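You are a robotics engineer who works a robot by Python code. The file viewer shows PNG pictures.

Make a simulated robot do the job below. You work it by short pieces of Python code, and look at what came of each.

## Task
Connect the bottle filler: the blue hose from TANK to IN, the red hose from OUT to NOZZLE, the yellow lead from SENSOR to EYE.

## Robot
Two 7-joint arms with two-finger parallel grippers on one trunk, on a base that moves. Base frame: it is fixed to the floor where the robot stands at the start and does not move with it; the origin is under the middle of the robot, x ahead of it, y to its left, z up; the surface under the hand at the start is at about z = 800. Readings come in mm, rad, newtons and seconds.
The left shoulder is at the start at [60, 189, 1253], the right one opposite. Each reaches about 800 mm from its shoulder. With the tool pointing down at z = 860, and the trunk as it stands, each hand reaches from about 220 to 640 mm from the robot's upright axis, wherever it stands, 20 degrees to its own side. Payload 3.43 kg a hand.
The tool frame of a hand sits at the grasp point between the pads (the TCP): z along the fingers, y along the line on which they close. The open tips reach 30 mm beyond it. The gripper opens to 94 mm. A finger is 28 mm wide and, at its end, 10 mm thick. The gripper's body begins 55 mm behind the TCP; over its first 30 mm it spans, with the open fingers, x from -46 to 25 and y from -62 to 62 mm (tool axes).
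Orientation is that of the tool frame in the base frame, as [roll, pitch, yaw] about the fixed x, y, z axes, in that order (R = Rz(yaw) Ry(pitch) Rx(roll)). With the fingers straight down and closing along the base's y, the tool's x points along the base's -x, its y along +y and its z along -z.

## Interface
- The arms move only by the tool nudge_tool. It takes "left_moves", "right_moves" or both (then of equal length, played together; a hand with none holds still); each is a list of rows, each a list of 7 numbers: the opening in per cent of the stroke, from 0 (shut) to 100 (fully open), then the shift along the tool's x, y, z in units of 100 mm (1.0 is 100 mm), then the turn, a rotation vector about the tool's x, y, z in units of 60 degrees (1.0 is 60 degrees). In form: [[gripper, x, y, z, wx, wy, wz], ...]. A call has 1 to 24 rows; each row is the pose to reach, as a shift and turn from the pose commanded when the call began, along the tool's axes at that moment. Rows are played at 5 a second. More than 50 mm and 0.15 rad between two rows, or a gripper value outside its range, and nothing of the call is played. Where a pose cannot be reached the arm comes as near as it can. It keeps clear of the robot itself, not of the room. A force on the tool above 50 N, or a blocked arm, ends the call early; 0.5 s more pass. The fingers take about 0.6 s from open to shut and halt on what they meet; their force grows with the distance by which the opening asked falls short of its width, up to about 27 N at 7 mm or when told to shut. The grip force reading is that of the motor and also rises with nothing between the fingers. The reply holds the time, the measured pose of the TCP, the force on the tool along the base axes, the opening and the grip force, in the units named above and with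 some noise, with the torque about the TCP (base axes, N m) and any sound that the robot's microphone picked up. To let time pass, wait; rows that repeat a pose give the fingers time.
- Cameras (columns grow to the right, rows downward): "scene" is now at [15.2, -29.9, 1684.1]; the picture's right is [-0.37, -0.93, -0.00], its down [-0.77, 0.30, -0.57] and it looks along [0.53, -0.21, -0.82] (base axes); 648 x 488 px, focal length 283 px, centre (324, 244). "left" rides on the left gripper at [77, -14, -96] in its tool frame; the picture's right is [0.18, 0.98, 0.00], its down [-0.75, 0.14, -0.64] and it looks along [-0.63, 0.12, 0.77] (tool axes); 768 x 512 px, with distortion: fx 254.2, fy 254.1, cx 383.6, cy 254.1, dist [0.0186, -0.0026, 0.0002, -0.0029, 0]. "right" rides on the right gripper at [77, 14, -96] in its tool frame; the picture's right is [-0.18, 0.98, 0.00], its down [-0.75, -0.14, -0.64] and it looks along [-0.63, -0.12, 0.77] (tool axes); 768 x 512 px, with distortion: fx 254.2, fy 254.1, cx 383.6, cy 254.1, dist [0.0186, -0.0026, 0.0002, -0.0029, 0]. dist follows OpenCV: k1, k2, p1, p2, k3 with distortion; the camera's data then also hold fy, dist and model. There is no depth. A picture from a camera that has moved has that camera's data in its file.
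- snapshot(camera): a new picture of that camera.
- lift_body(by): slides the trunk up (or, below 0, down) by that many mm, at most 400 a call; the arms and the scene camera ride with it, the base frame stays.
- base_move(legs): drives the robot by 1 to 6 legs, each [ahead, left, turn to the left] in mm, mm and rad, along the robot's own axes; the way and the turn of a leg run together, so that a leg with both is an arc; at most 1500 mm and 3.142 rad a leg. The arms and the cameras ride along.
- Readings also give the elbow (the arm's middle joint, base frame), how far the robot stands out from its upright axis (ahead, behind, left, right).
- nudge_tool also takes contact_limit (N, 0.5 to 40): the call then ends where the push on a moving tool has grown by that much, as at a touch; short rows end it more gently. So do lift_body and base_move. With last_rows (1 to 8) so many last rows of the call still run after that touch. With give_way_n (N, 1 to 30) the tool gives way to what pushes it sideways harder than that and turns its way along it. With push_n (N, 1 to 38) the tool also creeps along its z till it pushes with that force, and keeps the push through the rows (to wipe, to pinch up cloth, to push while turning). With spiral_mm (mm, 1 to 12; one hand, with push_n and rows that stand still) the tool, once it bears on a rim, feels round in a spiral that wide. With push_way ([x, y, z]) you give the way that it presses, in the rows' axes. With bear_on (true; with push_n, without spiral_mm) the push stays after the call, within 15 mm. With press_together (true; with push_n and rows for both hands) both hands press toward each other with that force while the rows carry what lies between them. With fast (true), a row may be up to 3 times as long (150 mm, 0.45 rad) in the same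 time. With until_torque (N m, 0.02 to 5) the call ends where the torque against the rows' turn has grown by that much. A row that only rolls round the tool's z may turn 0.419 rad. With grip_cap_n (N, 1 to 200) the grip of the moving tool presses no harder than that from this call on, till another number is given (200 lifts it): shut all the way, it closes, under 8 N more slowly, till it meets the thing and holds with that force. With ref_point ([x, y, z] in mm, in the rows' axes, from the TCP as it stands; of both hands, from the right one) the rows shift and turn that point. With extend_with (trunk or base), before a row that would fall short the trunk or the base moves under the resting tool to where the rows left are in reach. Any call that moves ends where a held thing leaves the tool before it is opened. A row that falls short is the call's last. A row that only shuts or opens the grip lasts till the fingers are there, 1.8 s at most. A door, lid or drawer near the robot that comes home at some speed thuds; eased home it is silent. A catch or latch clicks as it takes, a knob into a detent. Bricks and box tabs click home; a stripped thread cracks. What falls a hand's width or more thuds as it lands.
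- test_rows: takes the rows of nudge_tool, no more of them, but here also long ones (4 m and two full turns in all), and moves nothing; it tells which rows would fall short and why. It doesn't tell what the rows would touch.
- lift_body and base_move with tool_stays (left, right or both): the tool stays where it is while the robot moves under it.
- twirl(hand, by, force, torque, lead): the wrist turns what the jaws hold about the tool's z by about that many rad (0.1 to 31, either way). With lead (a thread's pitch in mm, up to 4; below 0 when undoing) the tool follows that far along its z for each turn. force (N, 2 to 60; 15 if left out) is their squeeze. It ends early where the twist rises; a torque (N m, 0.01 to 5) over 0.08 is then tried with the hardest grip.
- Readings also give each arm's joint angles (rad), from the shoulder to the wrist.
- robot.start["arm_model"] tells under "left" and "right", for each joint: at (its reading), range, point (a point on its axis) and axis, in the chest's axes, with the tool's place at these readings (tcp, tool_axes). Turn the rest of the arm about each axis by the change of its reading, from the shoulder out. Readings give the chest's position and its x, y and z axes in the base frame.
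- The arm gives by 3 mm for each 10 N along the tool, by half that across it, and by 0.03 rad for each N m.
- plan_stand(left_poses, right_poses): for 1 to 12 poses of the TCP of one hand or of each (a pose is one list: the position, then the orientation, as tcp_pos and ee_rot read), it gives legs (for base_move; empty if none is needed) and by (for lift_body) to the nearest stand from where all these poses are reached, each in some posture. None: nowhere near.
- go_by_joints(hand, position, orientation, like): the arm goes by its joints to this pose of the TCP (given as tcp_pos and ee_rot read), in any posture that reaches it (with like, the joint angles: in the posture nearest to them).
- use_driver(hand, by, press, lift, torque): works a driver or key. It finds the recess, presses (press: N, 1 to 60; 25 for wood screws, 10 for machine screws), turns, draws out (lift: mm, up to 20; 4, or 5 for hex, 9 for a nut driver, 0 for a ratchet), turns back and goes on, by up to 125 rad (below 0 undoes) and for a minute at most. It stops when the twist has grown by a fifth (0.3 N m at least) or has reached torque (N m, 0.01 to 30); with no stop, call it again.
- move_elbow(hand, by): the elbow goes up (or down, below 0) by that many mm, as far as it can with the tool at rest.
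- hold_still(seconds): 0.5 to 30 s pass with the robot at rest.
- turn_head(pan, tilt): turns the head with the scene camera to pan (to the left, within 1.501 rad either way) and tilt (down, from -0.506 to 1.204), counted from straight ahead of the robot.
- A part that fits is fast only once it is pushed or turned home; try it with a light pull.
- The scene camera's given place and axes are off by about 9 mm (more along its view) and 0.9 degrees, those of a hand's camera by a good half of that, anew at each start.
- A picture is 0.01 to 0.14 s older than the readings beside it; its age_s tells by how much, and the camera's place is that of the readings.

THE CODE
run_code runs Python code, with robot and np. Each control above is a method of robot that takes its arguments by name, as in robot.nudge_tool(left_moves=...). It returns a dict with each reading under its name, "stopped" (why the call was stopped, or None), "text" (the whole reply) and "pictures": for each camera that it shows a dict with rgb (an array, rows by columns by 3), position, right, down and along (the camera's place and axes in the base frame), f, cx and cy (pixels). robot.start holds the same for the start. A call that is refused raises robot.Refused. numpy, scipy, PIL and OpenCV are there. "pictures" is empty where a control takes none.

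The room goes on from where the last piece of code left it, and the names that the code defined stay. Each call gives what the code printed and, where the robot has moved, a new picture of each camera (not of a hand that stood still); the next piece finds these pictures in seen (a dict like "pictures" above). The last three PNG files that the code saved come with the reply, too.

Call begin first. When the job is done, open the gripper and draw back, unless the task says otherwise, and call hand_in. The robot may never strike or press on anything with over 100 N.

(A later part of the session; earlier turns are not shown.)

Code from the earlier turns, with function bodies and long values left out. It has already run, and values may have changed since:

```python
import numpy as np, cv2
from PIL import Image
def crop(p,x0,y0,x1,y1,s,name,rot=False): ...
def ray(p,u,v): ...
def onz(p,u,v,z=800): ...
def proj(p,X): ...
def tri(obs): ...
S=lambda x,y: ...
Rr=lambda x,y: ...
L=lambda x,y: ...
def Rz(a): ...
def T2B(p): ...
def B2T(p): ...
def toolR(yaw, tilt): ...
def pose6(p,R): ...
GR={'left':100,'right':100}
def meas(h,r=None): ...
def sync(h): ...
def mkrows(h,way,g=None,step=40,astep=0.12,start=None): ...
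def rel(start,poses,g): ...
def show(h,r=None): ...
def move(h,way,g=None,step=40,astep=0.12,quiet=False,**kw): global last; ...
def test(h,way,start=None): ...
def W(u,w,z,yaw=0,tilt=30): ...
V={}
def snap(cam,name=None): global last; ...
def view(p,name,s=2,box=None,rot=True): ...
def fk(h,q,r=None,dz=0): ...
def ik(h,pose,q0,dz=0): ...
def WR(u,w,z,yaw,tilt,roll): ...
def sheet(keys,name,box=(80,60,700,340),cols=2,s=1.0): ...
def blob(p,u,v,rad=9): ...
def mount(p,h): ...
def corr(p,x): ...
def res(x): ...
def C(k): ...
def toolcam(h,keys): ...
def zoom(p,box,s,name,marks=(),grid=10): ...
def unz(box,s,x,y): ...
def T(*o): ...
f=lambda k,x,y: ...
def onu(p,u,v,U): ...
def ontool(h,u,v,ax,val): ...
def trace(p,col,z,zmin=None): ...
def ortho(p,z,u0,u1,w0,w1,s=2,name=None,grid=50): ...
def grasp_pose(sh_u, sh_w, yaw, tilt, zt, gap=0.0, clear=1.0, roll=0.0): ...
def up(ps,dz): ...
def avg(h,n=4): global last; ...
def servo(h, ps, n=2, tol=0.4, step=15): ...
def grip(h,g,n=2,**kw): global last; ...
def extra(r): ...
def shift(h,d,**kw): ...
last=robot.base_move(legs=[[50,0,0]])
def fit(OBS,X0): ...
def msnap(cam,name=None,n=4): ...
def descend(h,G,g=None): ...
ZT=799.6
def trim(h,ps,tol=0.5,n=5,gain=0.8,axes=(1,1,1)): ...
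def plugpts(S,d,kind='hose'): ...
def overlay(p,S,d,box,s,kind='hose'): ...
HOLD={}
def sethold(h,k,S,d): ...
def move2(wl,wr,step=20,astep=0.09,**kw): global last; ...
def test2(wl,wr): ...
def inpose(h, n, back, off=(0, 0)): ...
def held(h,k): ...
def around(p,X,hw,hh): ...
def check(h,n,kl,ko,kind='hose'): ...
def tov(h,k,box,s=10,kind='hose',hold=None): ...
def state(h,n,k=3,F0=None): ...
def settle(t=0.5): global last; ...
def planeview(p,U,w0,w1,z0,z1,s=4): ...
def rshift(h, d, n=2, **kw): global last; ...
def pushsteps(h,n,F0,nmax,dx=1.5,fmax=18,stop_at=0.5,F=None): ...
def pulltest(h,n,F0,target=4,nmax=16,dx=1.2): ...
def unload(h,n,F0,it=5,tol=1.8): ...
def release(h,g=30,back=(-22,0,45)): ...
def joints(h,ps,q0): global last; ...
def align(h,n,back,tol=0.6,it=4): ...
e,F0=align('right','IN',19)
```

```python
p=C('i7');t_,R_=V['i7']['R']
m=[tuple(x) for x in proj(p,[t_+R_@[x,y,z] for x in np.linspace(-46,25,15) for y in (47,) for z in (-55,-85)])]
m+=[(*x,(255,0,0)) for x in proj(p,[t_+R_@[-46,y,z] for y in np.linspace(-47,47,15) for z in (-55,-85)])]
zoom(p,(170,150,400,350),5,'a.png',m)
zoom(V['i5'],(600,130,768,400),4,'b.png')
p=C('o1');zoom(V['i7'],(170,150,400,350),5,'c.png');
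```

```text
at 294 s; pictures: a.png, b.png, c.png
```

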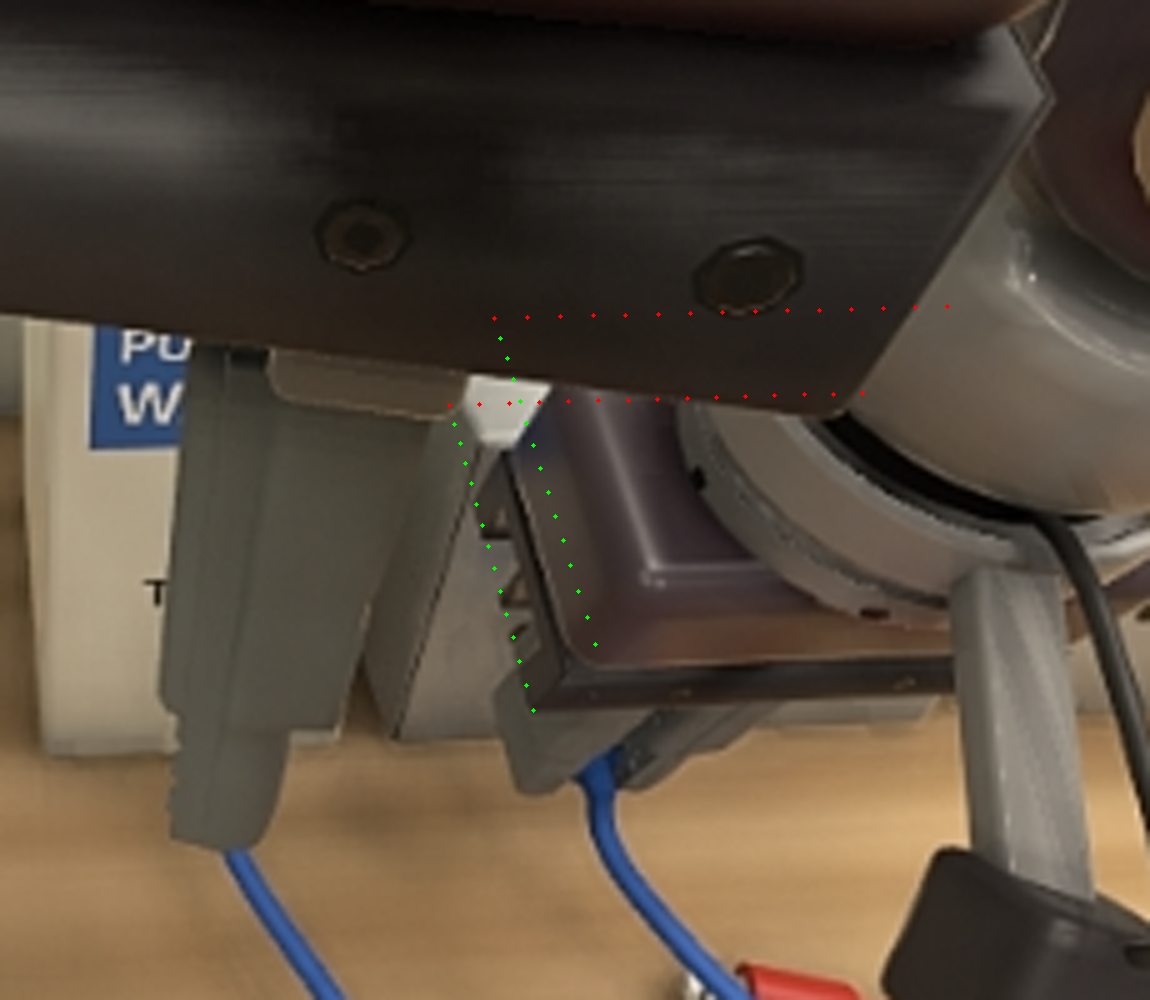

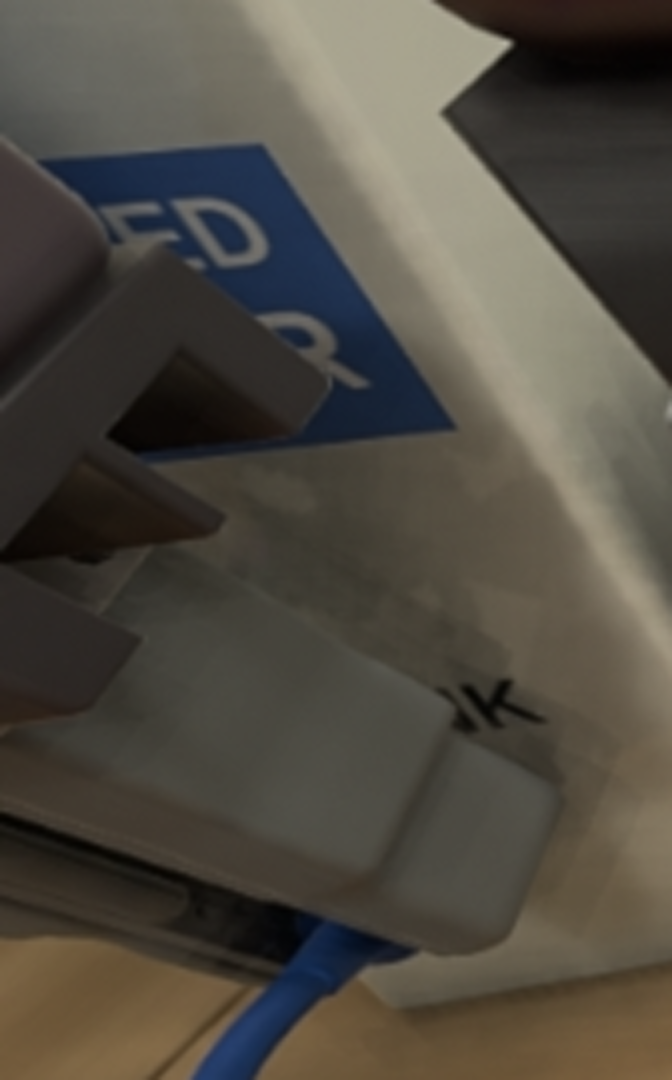

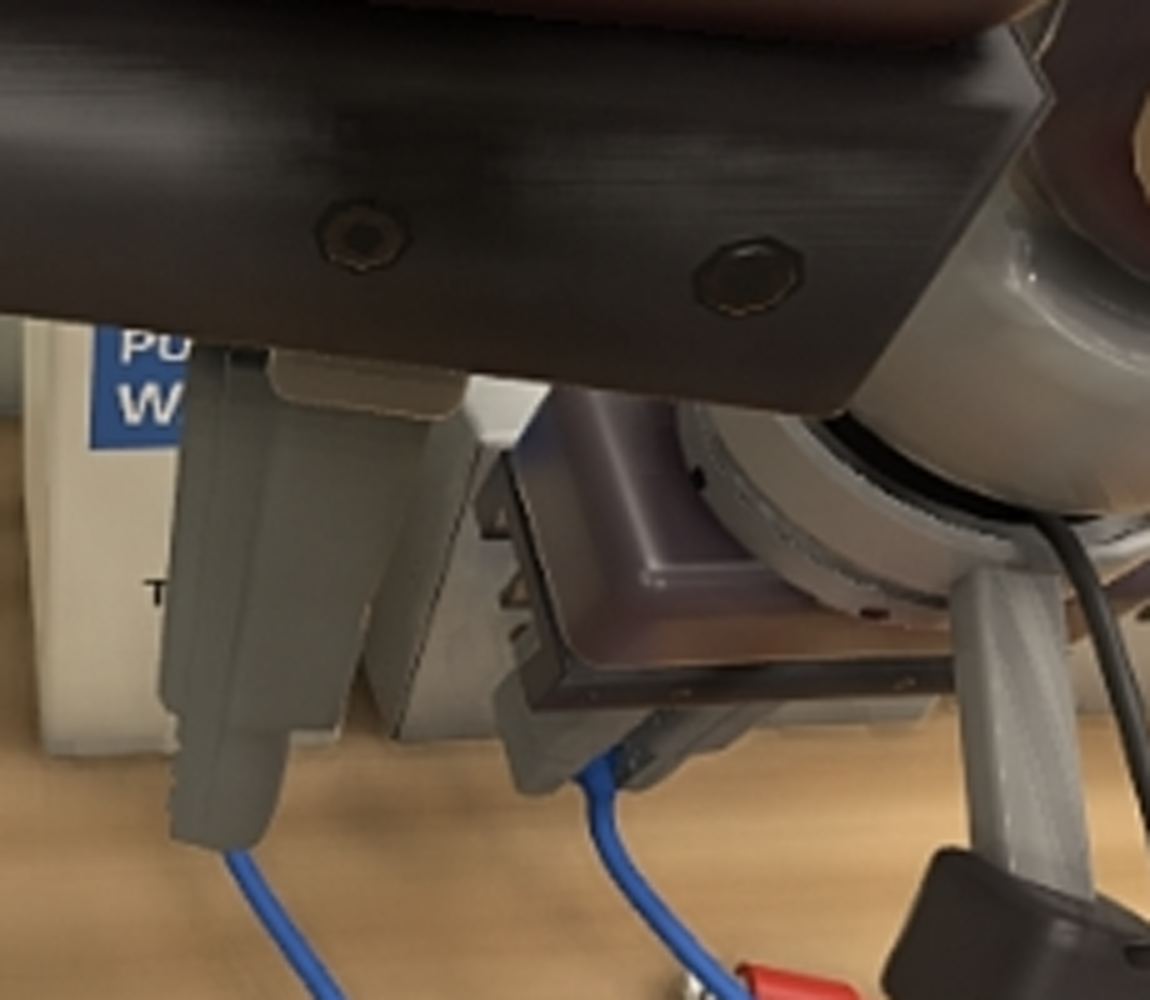

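```python
def pushsteps(h,n,F0,nmax,dx=1.5,fmax=18,F=None,fafter=12):
    snapped=False
    for i in range(nmax):
        lat=np.zeros(2) if F is None else np.clip(np.where(np.abs((F-F0)[1:])>2,(F-F0)[1:],0)*0.15,-.7,.7)
        rshift(h,[dx,lat[0],lat[1]])
        snapped|='heard' in last['text']
        e,F=state(h,n,2,F0);print('     M',B2T(last[h+'_wrist_torque']))
        if -(F-F0)[0]>fmax or e[0]>1.5 or np.abs(F-F0)[1:].max()>10: break
        if snapped and e[0]>-1.2 and -(F-F0)[0]>fafter: break
    return e,F
shift('right',[-e[0]-8,0,-0.3],step=1,contact_limit=4)
e,F=state('right','IN',F0=F0)
if e[0]>-12.5:
    e,F=pushsteps('right','IN',F0,16,fmax=22,F=F)
show('right')
```

```text
>> stopped in row 14 (right hand): the force on the tool changed by as much as was asked; the commanded pose now lies on the row's line, as far along as the tool got
right T [679.51 267.69 874.3 ] z [ 0.31  0.   -0.95] F [-0.78 -1.05  0.8 ] M [ 0.   -0.06 -0.01] open 14.5 gf 27.1 elb [ 432.  115. 1203.] q [-0.682, 1.058, 0.428, 0.723, -0.307, 0.71, 0.894] stop stopped in row 14 (right hand): the force on the tool changed by as much as was asked; the commanded pose now lies on the row's line, as far along as the tool got
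right shoulder-socket [-9.41  0.25  0.16] dir [0.44 0.4 ] F [0.18 0.28 0.53] open 14.5
right shoulder-socket [-9.    0.27  0.19] dir [0.46 0.  ] F [-5.28 -0.57  3.65] open 14.5
     M [ 0.   -0.03  0.03]
right shoulder-socket [-8.3   1.03 -0.08] dir [ 0.5  -0.17] F [-2.59  0.24  0.85] open 14.5
     M [0.03 0.03 0.06]
right shoulder-socket [-7.75 -1.    0.22] dir [ 0.5  -0.17] F [-3.44  0.24  0.7 ] open 14.5
     M [0.01 0.06 0.01]
right shoulder-socket [-6.85 -0.54  0.97] dir [ 0.5  -0.29] F [-6.26 -0.09  0.95] open 14.5
     M [-0.02  0.08  0.02]
right shoulder-socket [-5.4  -1.28 -0.12] dir [ 0.37 -0.51] F [-9.23 -1.87  2.85] open 14.5
     M [-0.08  0.09 -0.08]
right shoulder-socket [-5.23 -1.32 -0.12] dir [ 0.52 -0.51] F [-9.51 -0.42  1.55] open 14.5
     M [-0.03  0.12  0.02]
right shoulder-socket [-4.12  0.22  0.26] dir [ 0.48 -0.8 ] F [-11.21   0.11  -0.15] open 14.5
     M [0.   0.22 0.05]
right shoulder-socket [-3.67 -0.63  0.69] dir [ 0.48 -0.74] F [-13.95   0.13   2.5 ] open 14.5
     M [-0.03  0.21  0.02]
  >> heard: snap
right shoulder-socket [-2.06  0.36  0.83] dir [ 0.5  -0.63] F [-9.9   0.61  1.85] open 14.5
     M [-0.    0.17  0.05]
right shoulder-socket [0.46 0.98 1.11] dir [ 0.58 -0.69] F [-12.     0.34   0.45] open 14.5
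     M [-0.02  0.24  0.01]
right shoulder-socket [0.4  0.98 1.06] dir [ 0.58 -0.8 ] F [-14.98  -0.26   1.7 ] open 14.5
     M [0.02 0.25 0.05]
right T [689.8  268.51 875.7 ] z [ 0.29 -0.   -0.96] F [-14.84  -0.1    0.9 ] M [0.02 0.25 0.05] open 14.5 gf 26.6 elb [ 437.  114. 1189.] q [-0.665, 1.143, 0.351, 0.653, -0.262, 0.782, 0.831] stop None
at 317 s; pictures: scene, right
```

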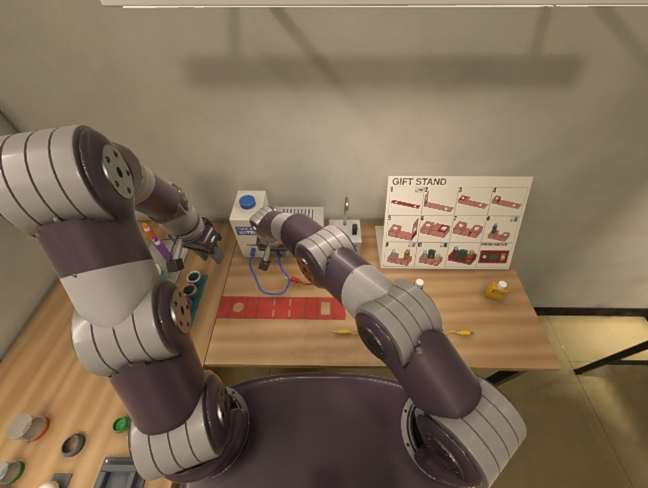

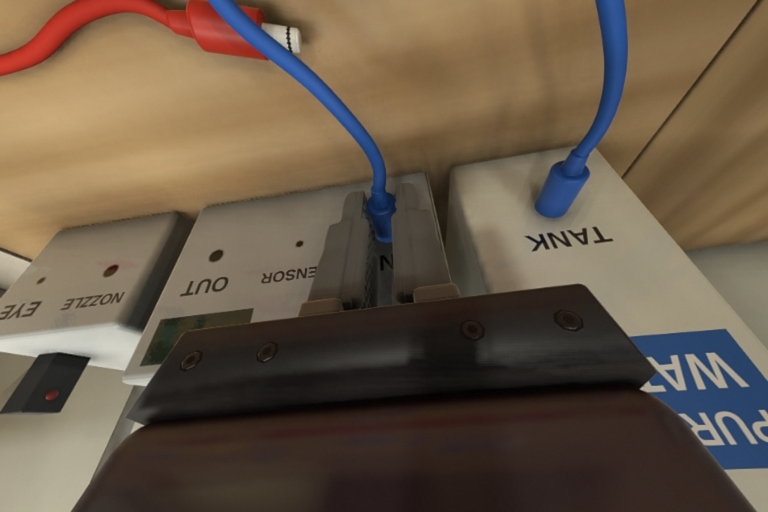

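```python
def pulltest(h,n,F0,target=4,nmax=16,dx=1.3):
    e0=None;F=None
    for i in range(nmax):
        lat=np.zeros(2) if F is None else np.clip(np.where(np.abs((F-F0)[1:])>1.5,(F-F0)[1:],0)*0.2,-.7,.7)
        rshift(h,[-dx,lat[0],lat[1]])
        e,F=state(h,n,2,F0)
        if e0 is None: e0=e[0]
        if (F-F0)[0]>target or e[0]<e0-2.0: break
    return e,F
e,F=pulltest('right','IN',F0,3.5)
if e[0]>-1:
    unload('right','IN',F0)
    release('right',30)
    move('right',[W(640,240,950,0,15)],step=10)
    msnap('right','o3',2);view(V['o3'],'a.png',2,(80,0,700,340))
```

```text
right shoulder-socket [0.48 1.09 1.03] dir [ 0.55 -0.63] F [-12.7    0.07   1.65] open 14.5
right shoulder-socket [0.49 1.05 1.04] dir [ 0.51 -0.6 ] F [-9.4   0.26  0.15] open 14.5
right shoulder-socket [0.53 1.03 1.08] dir [ 0.52 -0.52] F [-7.22  0.72 -0.45] open 14.5
right shoulder-socket [0.57 0.99 1.1 ] dir [ 0.56 -0.23] F [-2.54  0.8  -2.35] open 14.5
right shoulder-socket [0.49 0.95 1.01] dir [0.46 0.06] F [-0.99  0.96 -0.35] open 14.5
right shoulder-socket [0.51 0.96 1.03] dir [0.46 0.34] F [ 3.7   0.02 -2.55] open 14.5
right shoulder-socket [0.51 0.96 1.03] dir [0.46 0.34] F [ 3.13  0.39 -1.85] open 14.5
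right shoulder-socket [ 0.69 -0.37  1.23] dir [0.5  0.34] F [ 2.54  0.12 -0.7 ] open 14.5
right shoulder-socket [ 0.78 -0.29  1.23] dir [0.61 0.34] F [ 0.24 -0.17  0.05] open 14.5
right T [689.66 267.18 875.3 ] z [ 0.31 -0.   -0.95] F [ 0.2  -0.24 -0.7 ] M [0.02 0.01 0.02] open 28.6 gf 0.1 elb [ 436.  112. 1194.] q [-0.67, 1.11, 0.38, 0.679, -0.291, 0.747, 0.862] stop None
right T [666.68 267.92 917.2 ] z [ 0.31 -0.   -0.95] F [-0.16  0.15 -0.2 ] M [ 0.   -0.03 -0.02] open 28.6 gf 0.0 elb [ 419.  111. 1244.] q [-0.696, 0.913, 0.452, 0.815, -0.302, 0.742, 0.897] stop None
right T [639.45 238.89 949.6 ] z [ 0.26  0.   -0.97] F [-0.33  1.16 -0.8 ] M [0.02 0.02 0.  ] open 28.6 gf 0.1 elb [ 402.   90. 1287.] q [-0.675, 0.696, 0.539, 1.002, -0.248, 0.71, 0.855] stop None
at 337 s; pictures: scene, right, a.png
```

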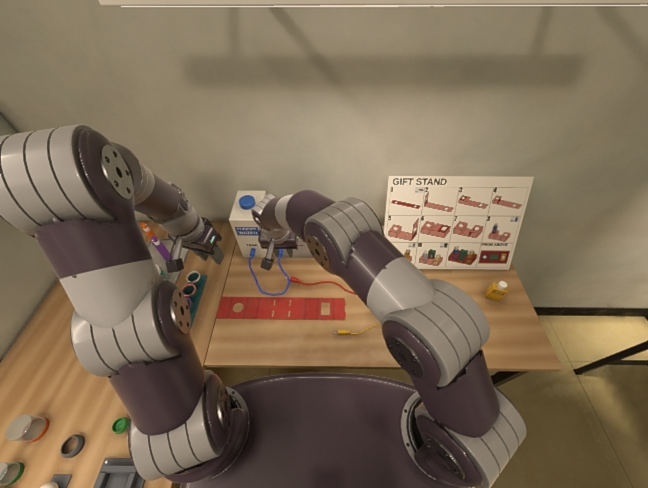

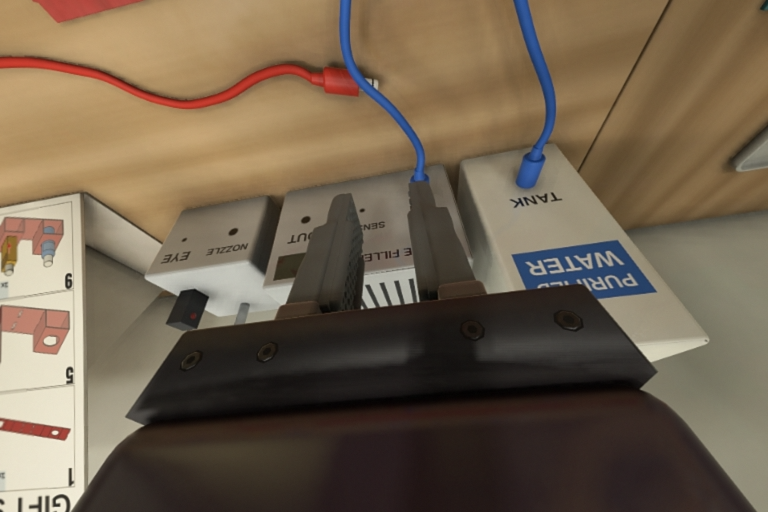

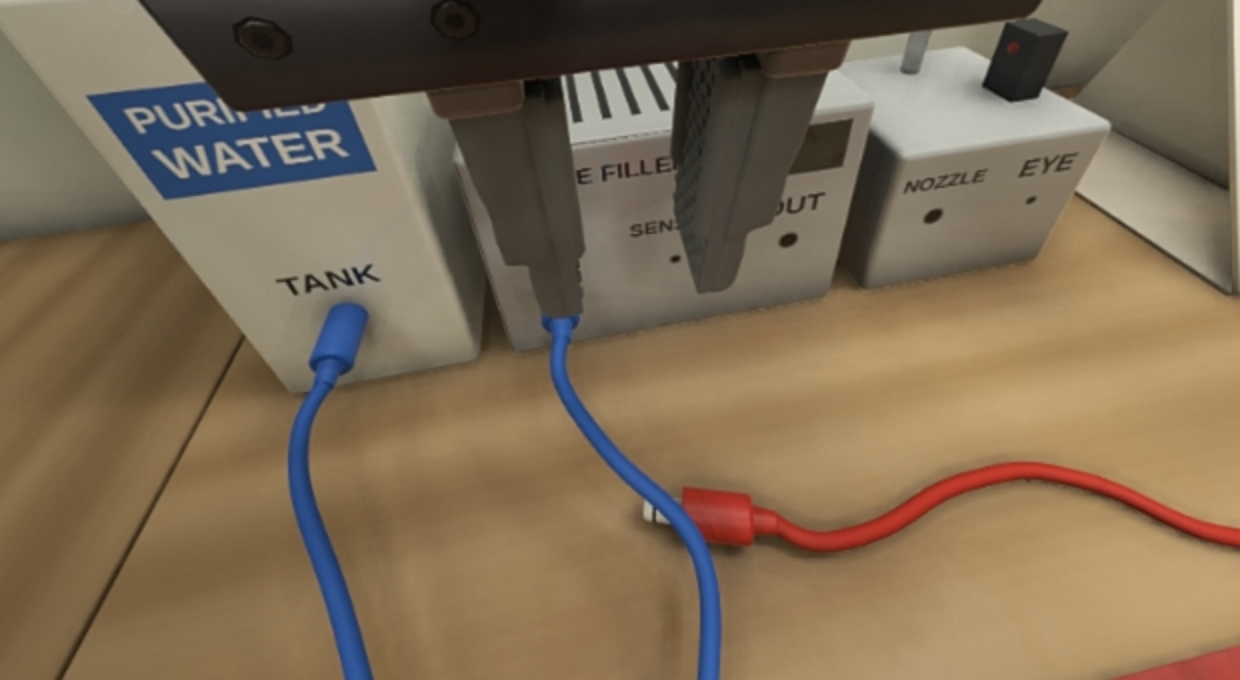

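```python
way=[W(590,100,970,-20,15),W(600,-60,960,-70,15),W(615,-110,900,-80,15)]
test('right',way+[W(615,-115,833,-80,15)])
move('right',way,step=25,astep=0.1)
msnap('right','c1')
_=ortho(C('c1'),ZT+7.5,560,680,-190,-70,8,'a.png',grid=10)
s7=snap('scene','s7');_=ortho(s7,805,330,760,-340,480,1.7,'b.png')
```

```text
every row is in reach
right T [ 613.3  -109.82  897.8 ] z [ 0.04 -0.25 -0.97] F [ 0.07 -0.19  0.3 ] M [ 0.01 -0.01  0.03] open 28.6 gf 0.1 elb [ 427.  -65. 1304.] q [-0.033, 0.414, 0.873, 1.272, -0.463, 0.597, 1.829] stop None
at 344 s; pictures: scene, right, a.png, b.png
```

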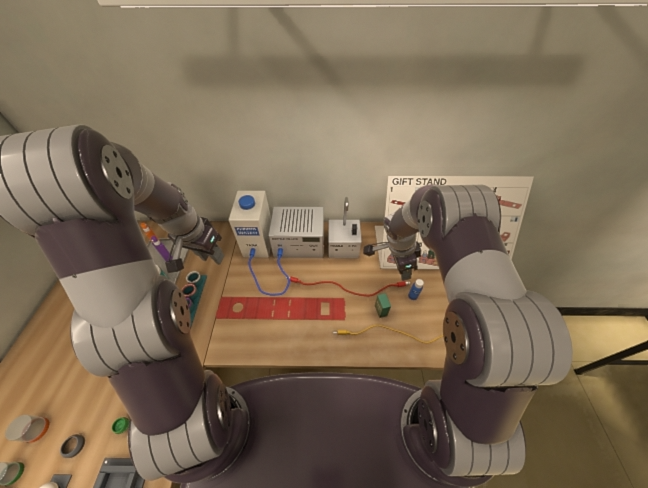

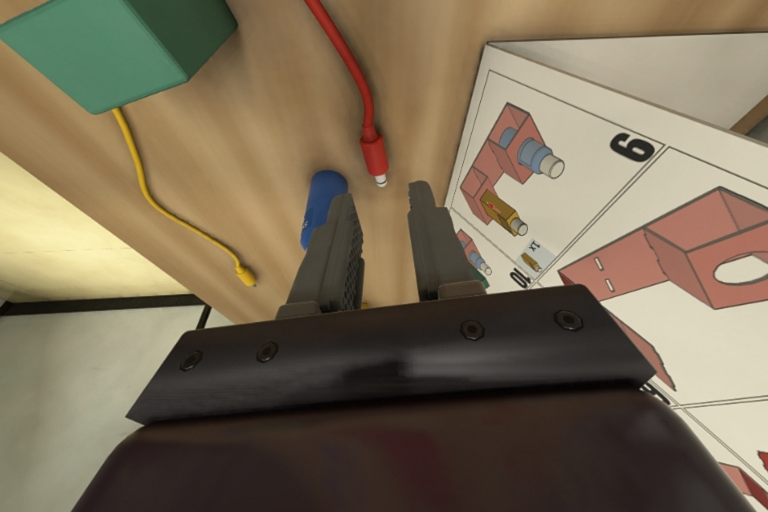

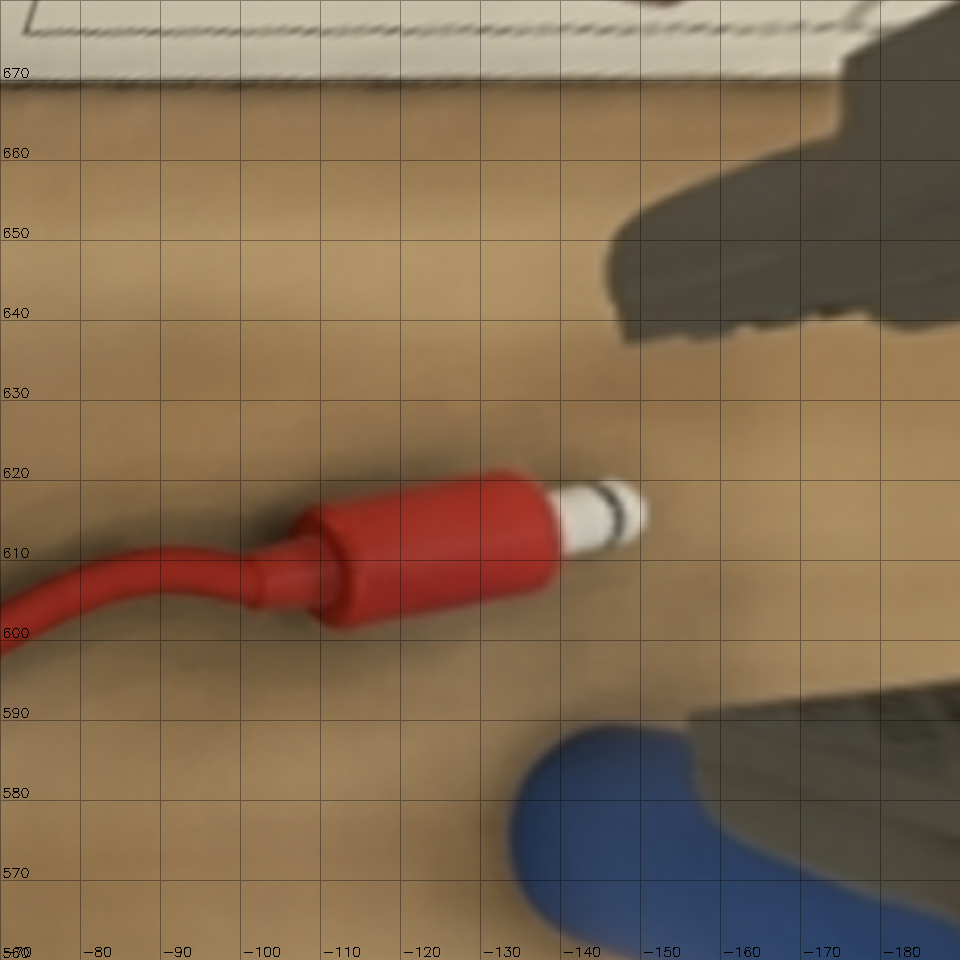

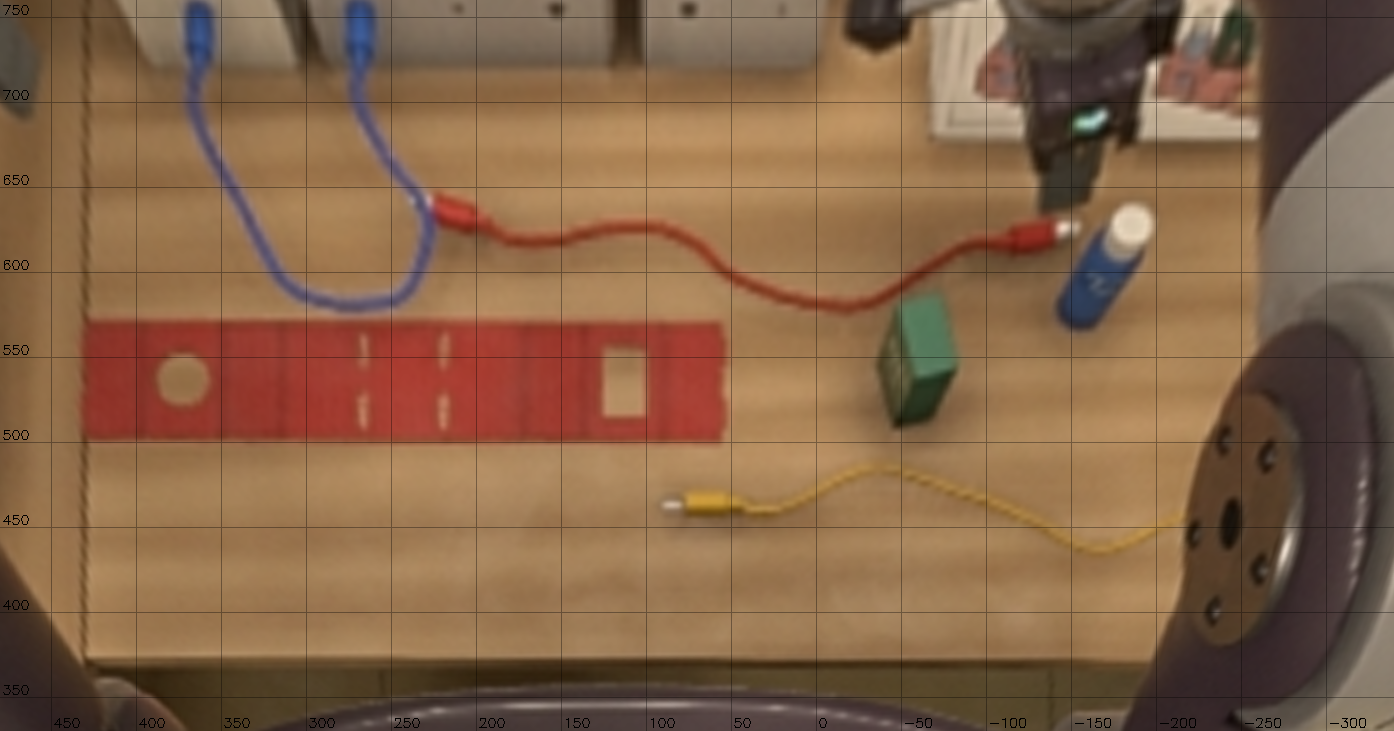

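```python
move('right',[W(580,-130,980,-80,15)],step=20)
way=[W(560,300,1000,20,12),W(600,200,950,65,12),W(618,192,890,70,12)]
test('left',way+[W(618,192,833,70,12)])
move('left',way,step=25,astep=0.1,g=28)
msnap('left','c2')
_=ortho(C('c2'),ZT+7.5,570,690,160,280,8,'a.png',grid=10)
```

```text
OFF 4.961592399330271 0.0065336038930286795
right T [ 578.17 -129.66  975.4 ] z [ 0.05 -0.25 -0.97] F [ 0.87 -0.31 -0.2 ] M [-0.03 -0.    0.  ] open 28.6 gf 0.0 elb [ 369.  -76. 1364.] q [0.016, 0.129, 0.845, 1.487, -0.412, 0.67, 1.716] stop None
every row is in reach
left T [617.48 190.78 889.2 ] z [ 0.07  0.19 -0.98] F [-0.05  0.41 -0.5 ] M [ 0.06 -0.01 -0.02] open 26.8 gf 0.1 elb [ 453.  206. 1312.] q [-0.36, 0.96, -0.089, 1.778, -0.421, 0.529, 1.941] stop None
at 352 s; pictures: scene, right, left, a.png
```

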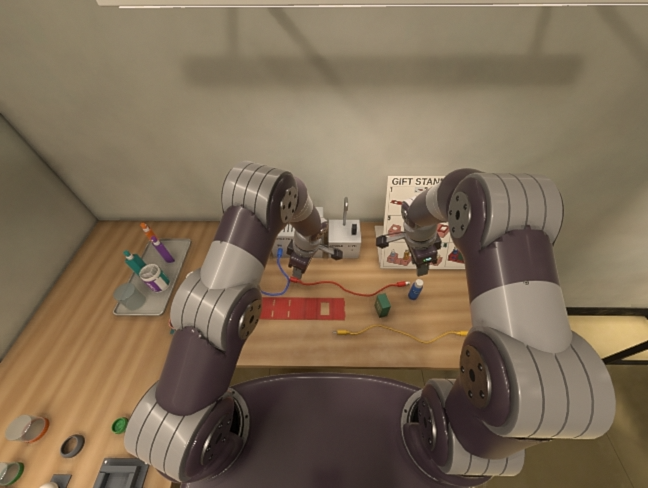

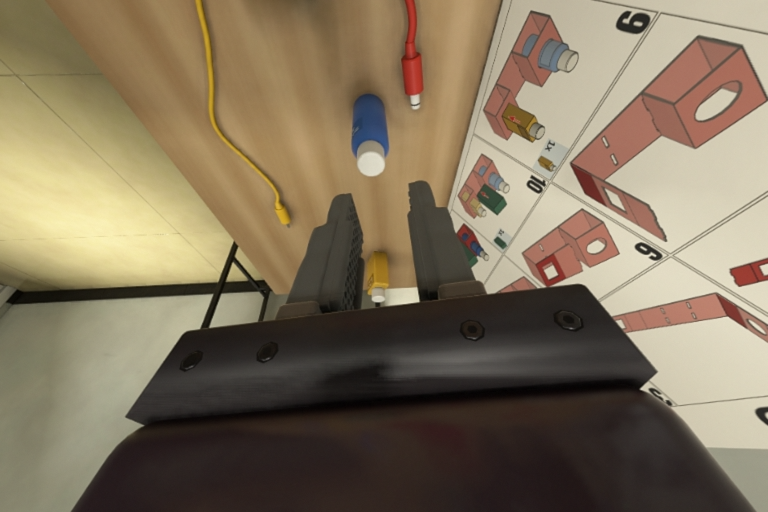

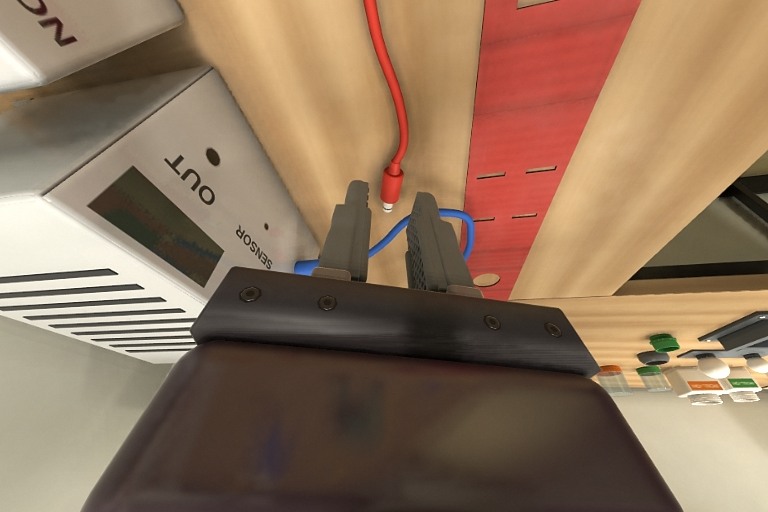

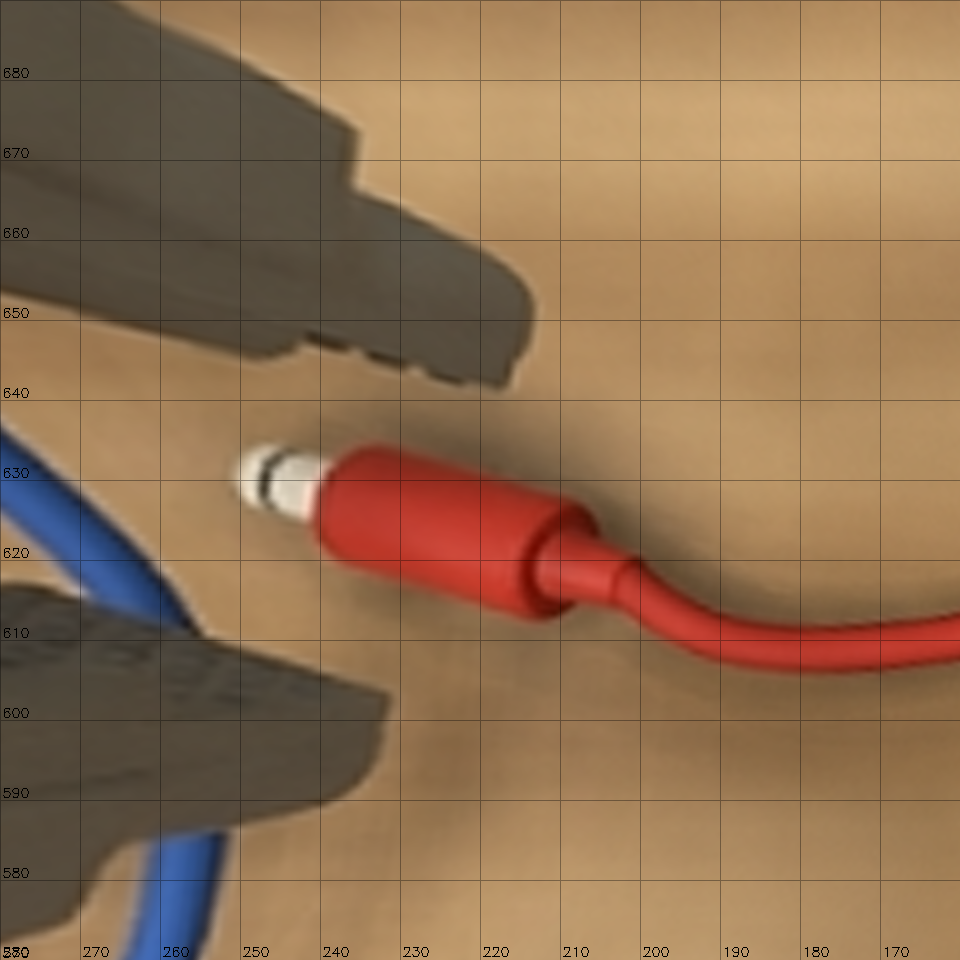

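```python
G=grasp_pose(626.6,235,74.2,12,ZT,gap=15,clear=1.5)
move('left',[up(G,20)],step=10)
move('left',[G],step=3,contact_limit=3)
snap('left','c3')
grip('left',0,n=4)
shift('left',[-3,-35,3],step=5,contact_limit=4)
shift('left',[0,0,-3],step=1.5,contact_limit=3)
grip('left',28,n=3)
shift('left',[0,0,45],step=10)
msnap('left','c4')
_=ortho(C('c4'),ZT+7.5,570,690,130,250,8,'a.png',grid=10)
zoom(V['c3'],(320,140,500,290),5,'b.png');snap('right','c5');view(V['c5'],'c.png',2,(200,0,600,260))
```

```text
left T [616.97 201.93 852.4 ] z [ 0.05  0.2  -0.98] F [-0.2  -0.61 -0.1 ] M [-0.01  0.02 -0.02] open 26.8 gf 0.0 elb [ 469.  207. 1286.] q [-0.339, 1.04, -0.058, 1.73, -0.461, 0.487, 2.04] stop None
left T [617.92 201.11 833.4 ] z [ 0.06  0.2  -0.98] F [-0.78  1.2  -0.7 ] M [ 0.02 -0.02 -0.03] open 26.8 gf 0.0 elb [ 471.  203. 1269.] q [-0.34, 1.082, -0.042, 1.7, -0.487, 0.459, 2.072] stop None
left T [617.83 201.62 833.5 ] z [ 0.05  0.2  -0.98] F [-1.15  1.6  -0.5 ] M [-0.05 -0.04  0.  ] open 14.4 gf 27.1 elb [ 474.  208. 1271.] q [-0.339, 1.082, -0.042, 1.7, -0.487, 0.461, 2.068] stop None
left T [613.97 165.78 836.9 ] z [ 0.05  0.2  -0.98] F [0.02 0.22 0.9 ] M [-0.01  0.01  0.  ] open 14.4 gf 27.0 elb [ 468.  183. 1269.] q [-0.419, 1.096, -0.051, 1.656, -0.436, 0.511, 2.093] stop None
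left T [613.82 165.61 832.6 ] z [ 0.05  0.2  -0.98] F [ 0.14  0.48 -1.1 ] M [ 0.   -0.01  0.02] open 14.4 gf 26.6 elb [ 469.  182. 1266.] q [-0.417, 1.103, -0.047, 1.651, -0.44, 0.506, 2.096] stop None
left T [614.86 166.54 834.5 ] z [ 0.06  0.2  -0.98] F [-0.12  0.6   0.1 ] M [ 0.02 -0.    0.01] open 26.7 gf 0.0 elb [ 468.  182. 1266.] q [-0.417, 1.1, -0.045, 1.656, -0.449, 0.501, 2.107] stop None
left T [614.42 165.73 877.4 ] z [ 0.06  0.2  -0.98] F [0.23 0.52 0.5 ] M [ 0.02 -0.   -0.01] open 26.7 gf 0.0 elb [ 454.  185. 1300.] q [-0.419, 0.991, -0.061, 1.712, -0.4, 0.564, 2.053] stop None
at 364 s; pictures: scene, left, a.png, b.png, c.png
```

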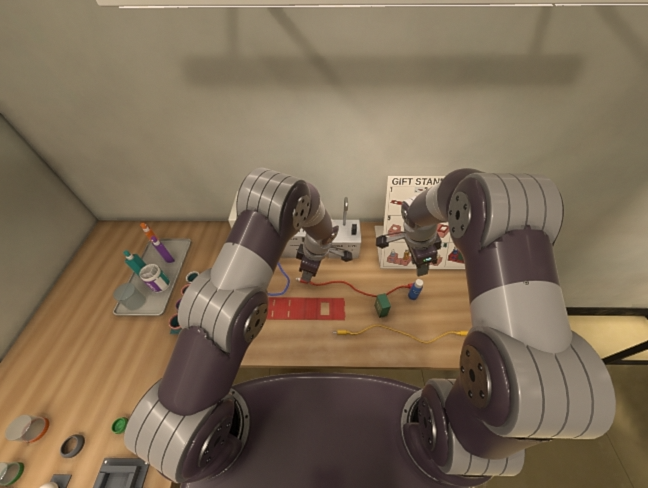

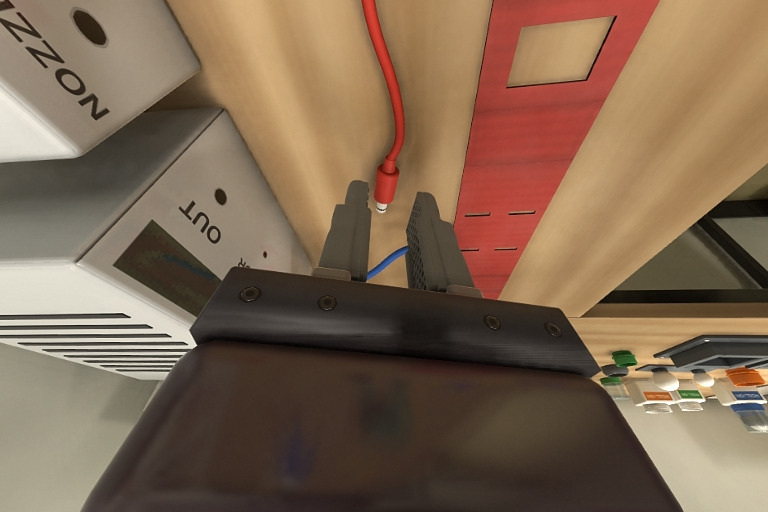

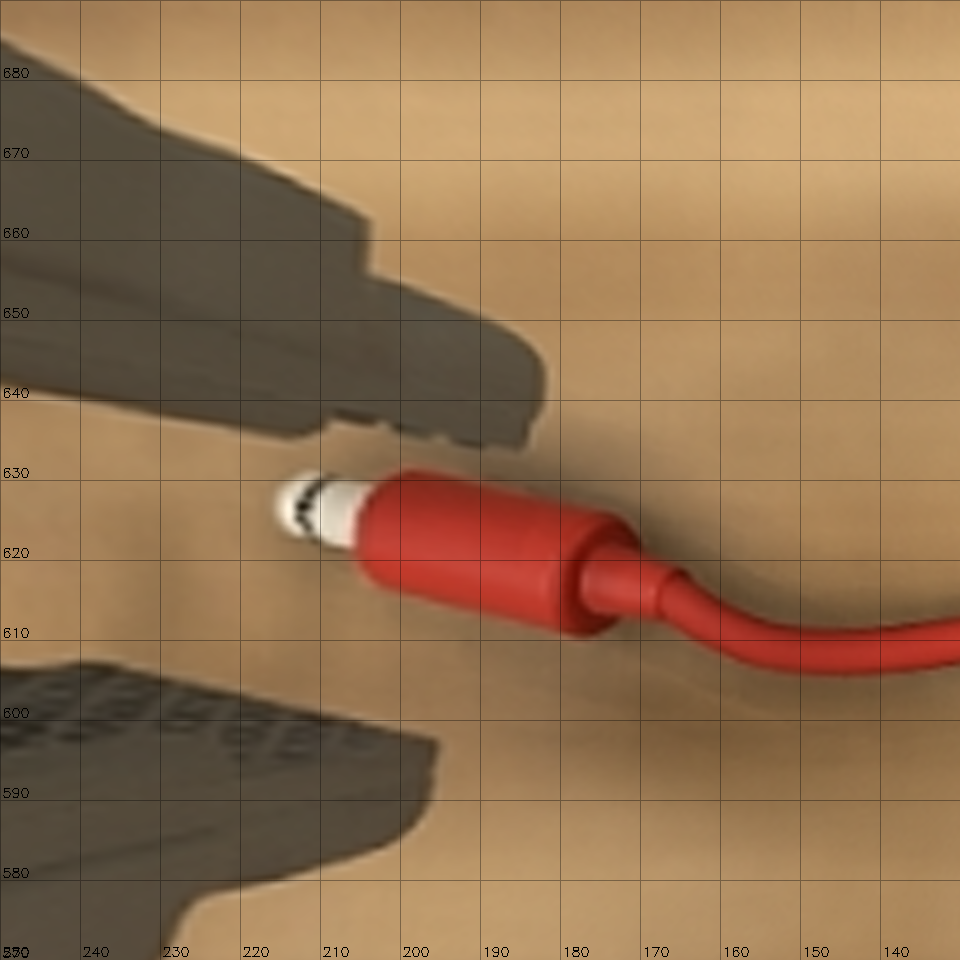

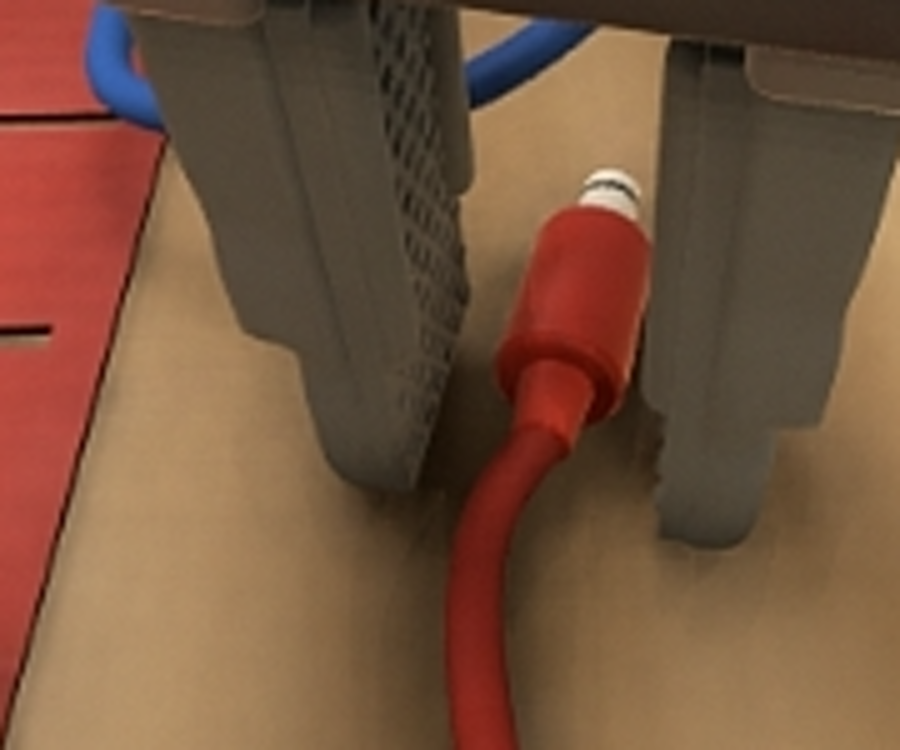

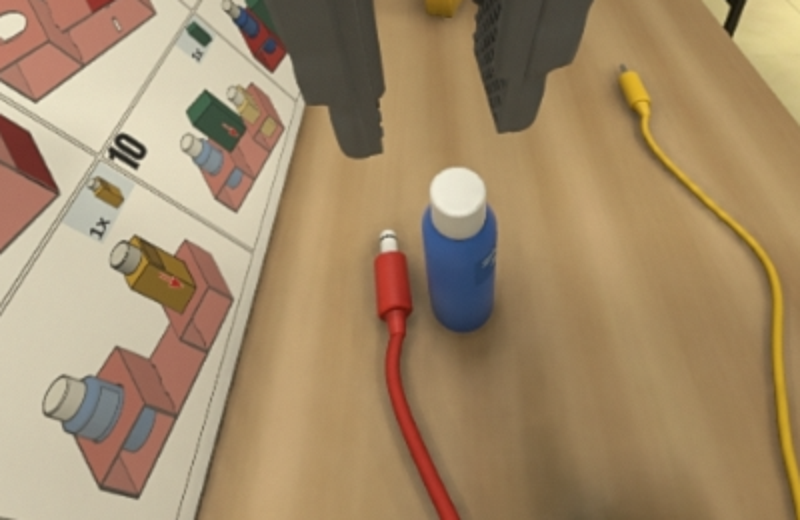

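```python
def pick(h,su,sw,yaw,tilt,g,key,kind='hose',rad=7.5,gap=0.8):
    G=grasp_pose(su,sw,yaw,tilt,ZT,gap=gap,clear=0.5)
    GR[h]=g
    servo(h,up(G,16),n=1)
    move(h,[up(G,3)],step=4,contact_limit=3,quiet=True)
    if not last['stopped']:
        p,R,F=avg(h,2);e=B2T(G[0]-p)
        shift(h,[e[0]*.6,e[1]*.6,e[2]-2.5],step=0.75,contact_limit=2,quiet=True)
    p,R,F=avg(h,3)
    print('lowest tip z',[B2T(p+R@[14,y,30])[2].round(2) for y in(-14,14)],'err',B2T(p-G[0]),'F',B2T(F))
    return G
def closeon(h,su,sw,yaw,key,kind='hose',rad=7.5):
    msnap(h,key+'a');grip(h,0,n=4);msnap(h,key+'b')
    S_=T2B([su,sw,ZT+rad]);d_=T2B(Rz(np.radians(yaw))@[1,0,0])
    sethold(h,key+'b',S_,d_)
    bx=(368,172,412,252) if h=='left' else (360,172,404,256)
    Image.fromarray(np.hstack([overlay(C(key+'a'),S_,d_,bx,10,kind),tov(h,key+'b',bx,10,kind),zoom(V[key+'b'],bx,10,None)])).save('a.png')
G=pick('left',623.6,200,77.6,12,28,'d1')
```

```text
servo err [ 0.01 -0.65 -1.86] [-0.28 -0.09  0.38] F [-0.55  0.14  0.27]
  >> stopped in row 4 (left hand): the force on the tool changed by as much as was asked; the commanded pose now lies on the row's line, as far along as the tool got
lowest tip z [np.float64(800.93), np.float64(800.8)] err [-0.71 -0.17  0.74] F [-0.41 -0.05 -0.13]
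at 373 s; pictures: scene, left
```

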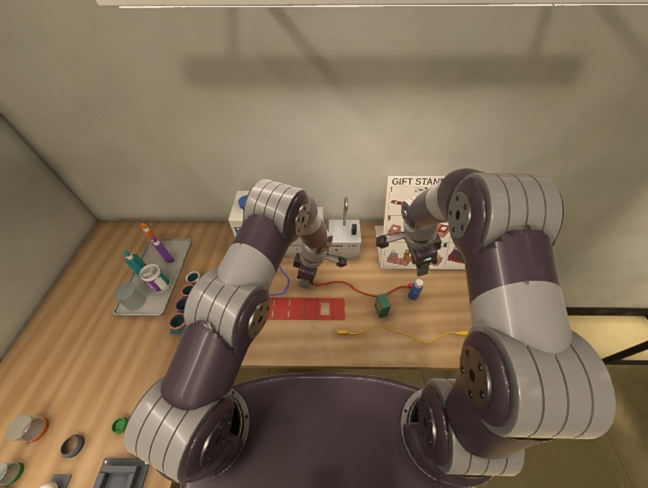

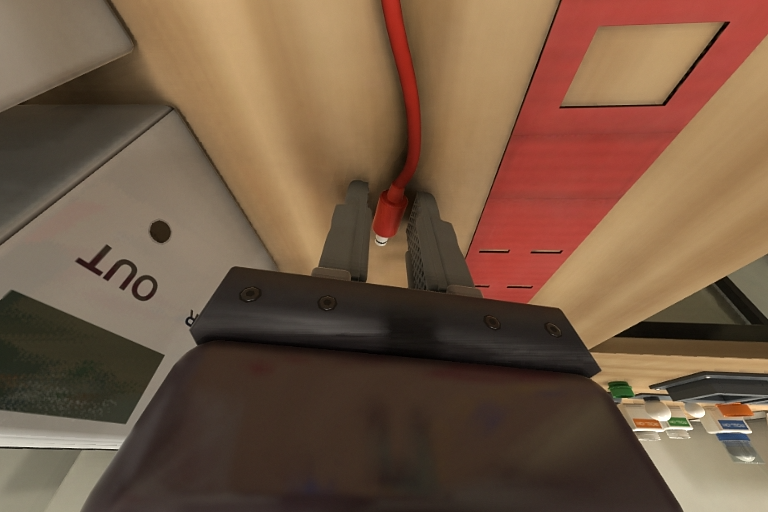

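```python
closeon('left',623.6,200,77.6,'d1')
move('left',[W(618,180,870,78,12),W(615,215,925,80,12),W(610,290,930,85,12)],step=10)
s8=snap('scene','s8');_=ortho(s8,805,330,760,-340,480,1.7,'b.png')
```

```text
left T [618.35 180.08 833.2 ] z [ 0.04  0.2  -0.98] F [0.22 0.83 0.  ] M [-0.    0.01  0.02] open 14.6 gf 27.2 elb [ 474.  196. 1267.] q [-0.384, 1.096, -0.026, 1.637, -0.431, 0.506, 2.121] stop None
left in tool [-14.83  -0.96  29.74] [-0.98 -0.01  0.2 ]
left T [610.44 289.89 929.7 ] z [ 0.01  0.2  -0.98] F [1.49 0.03 0.2 ] M [ 0.03 -0.02  0.03] open 14.6 gf 26.7 elb [ 444.  267. 1349.] q [-0.138, 0.792, -0.024, 1.847, -0.382, 0.578, 1.937] stop None
at 383 s; pictures: scene, left, a.png, b.png
```

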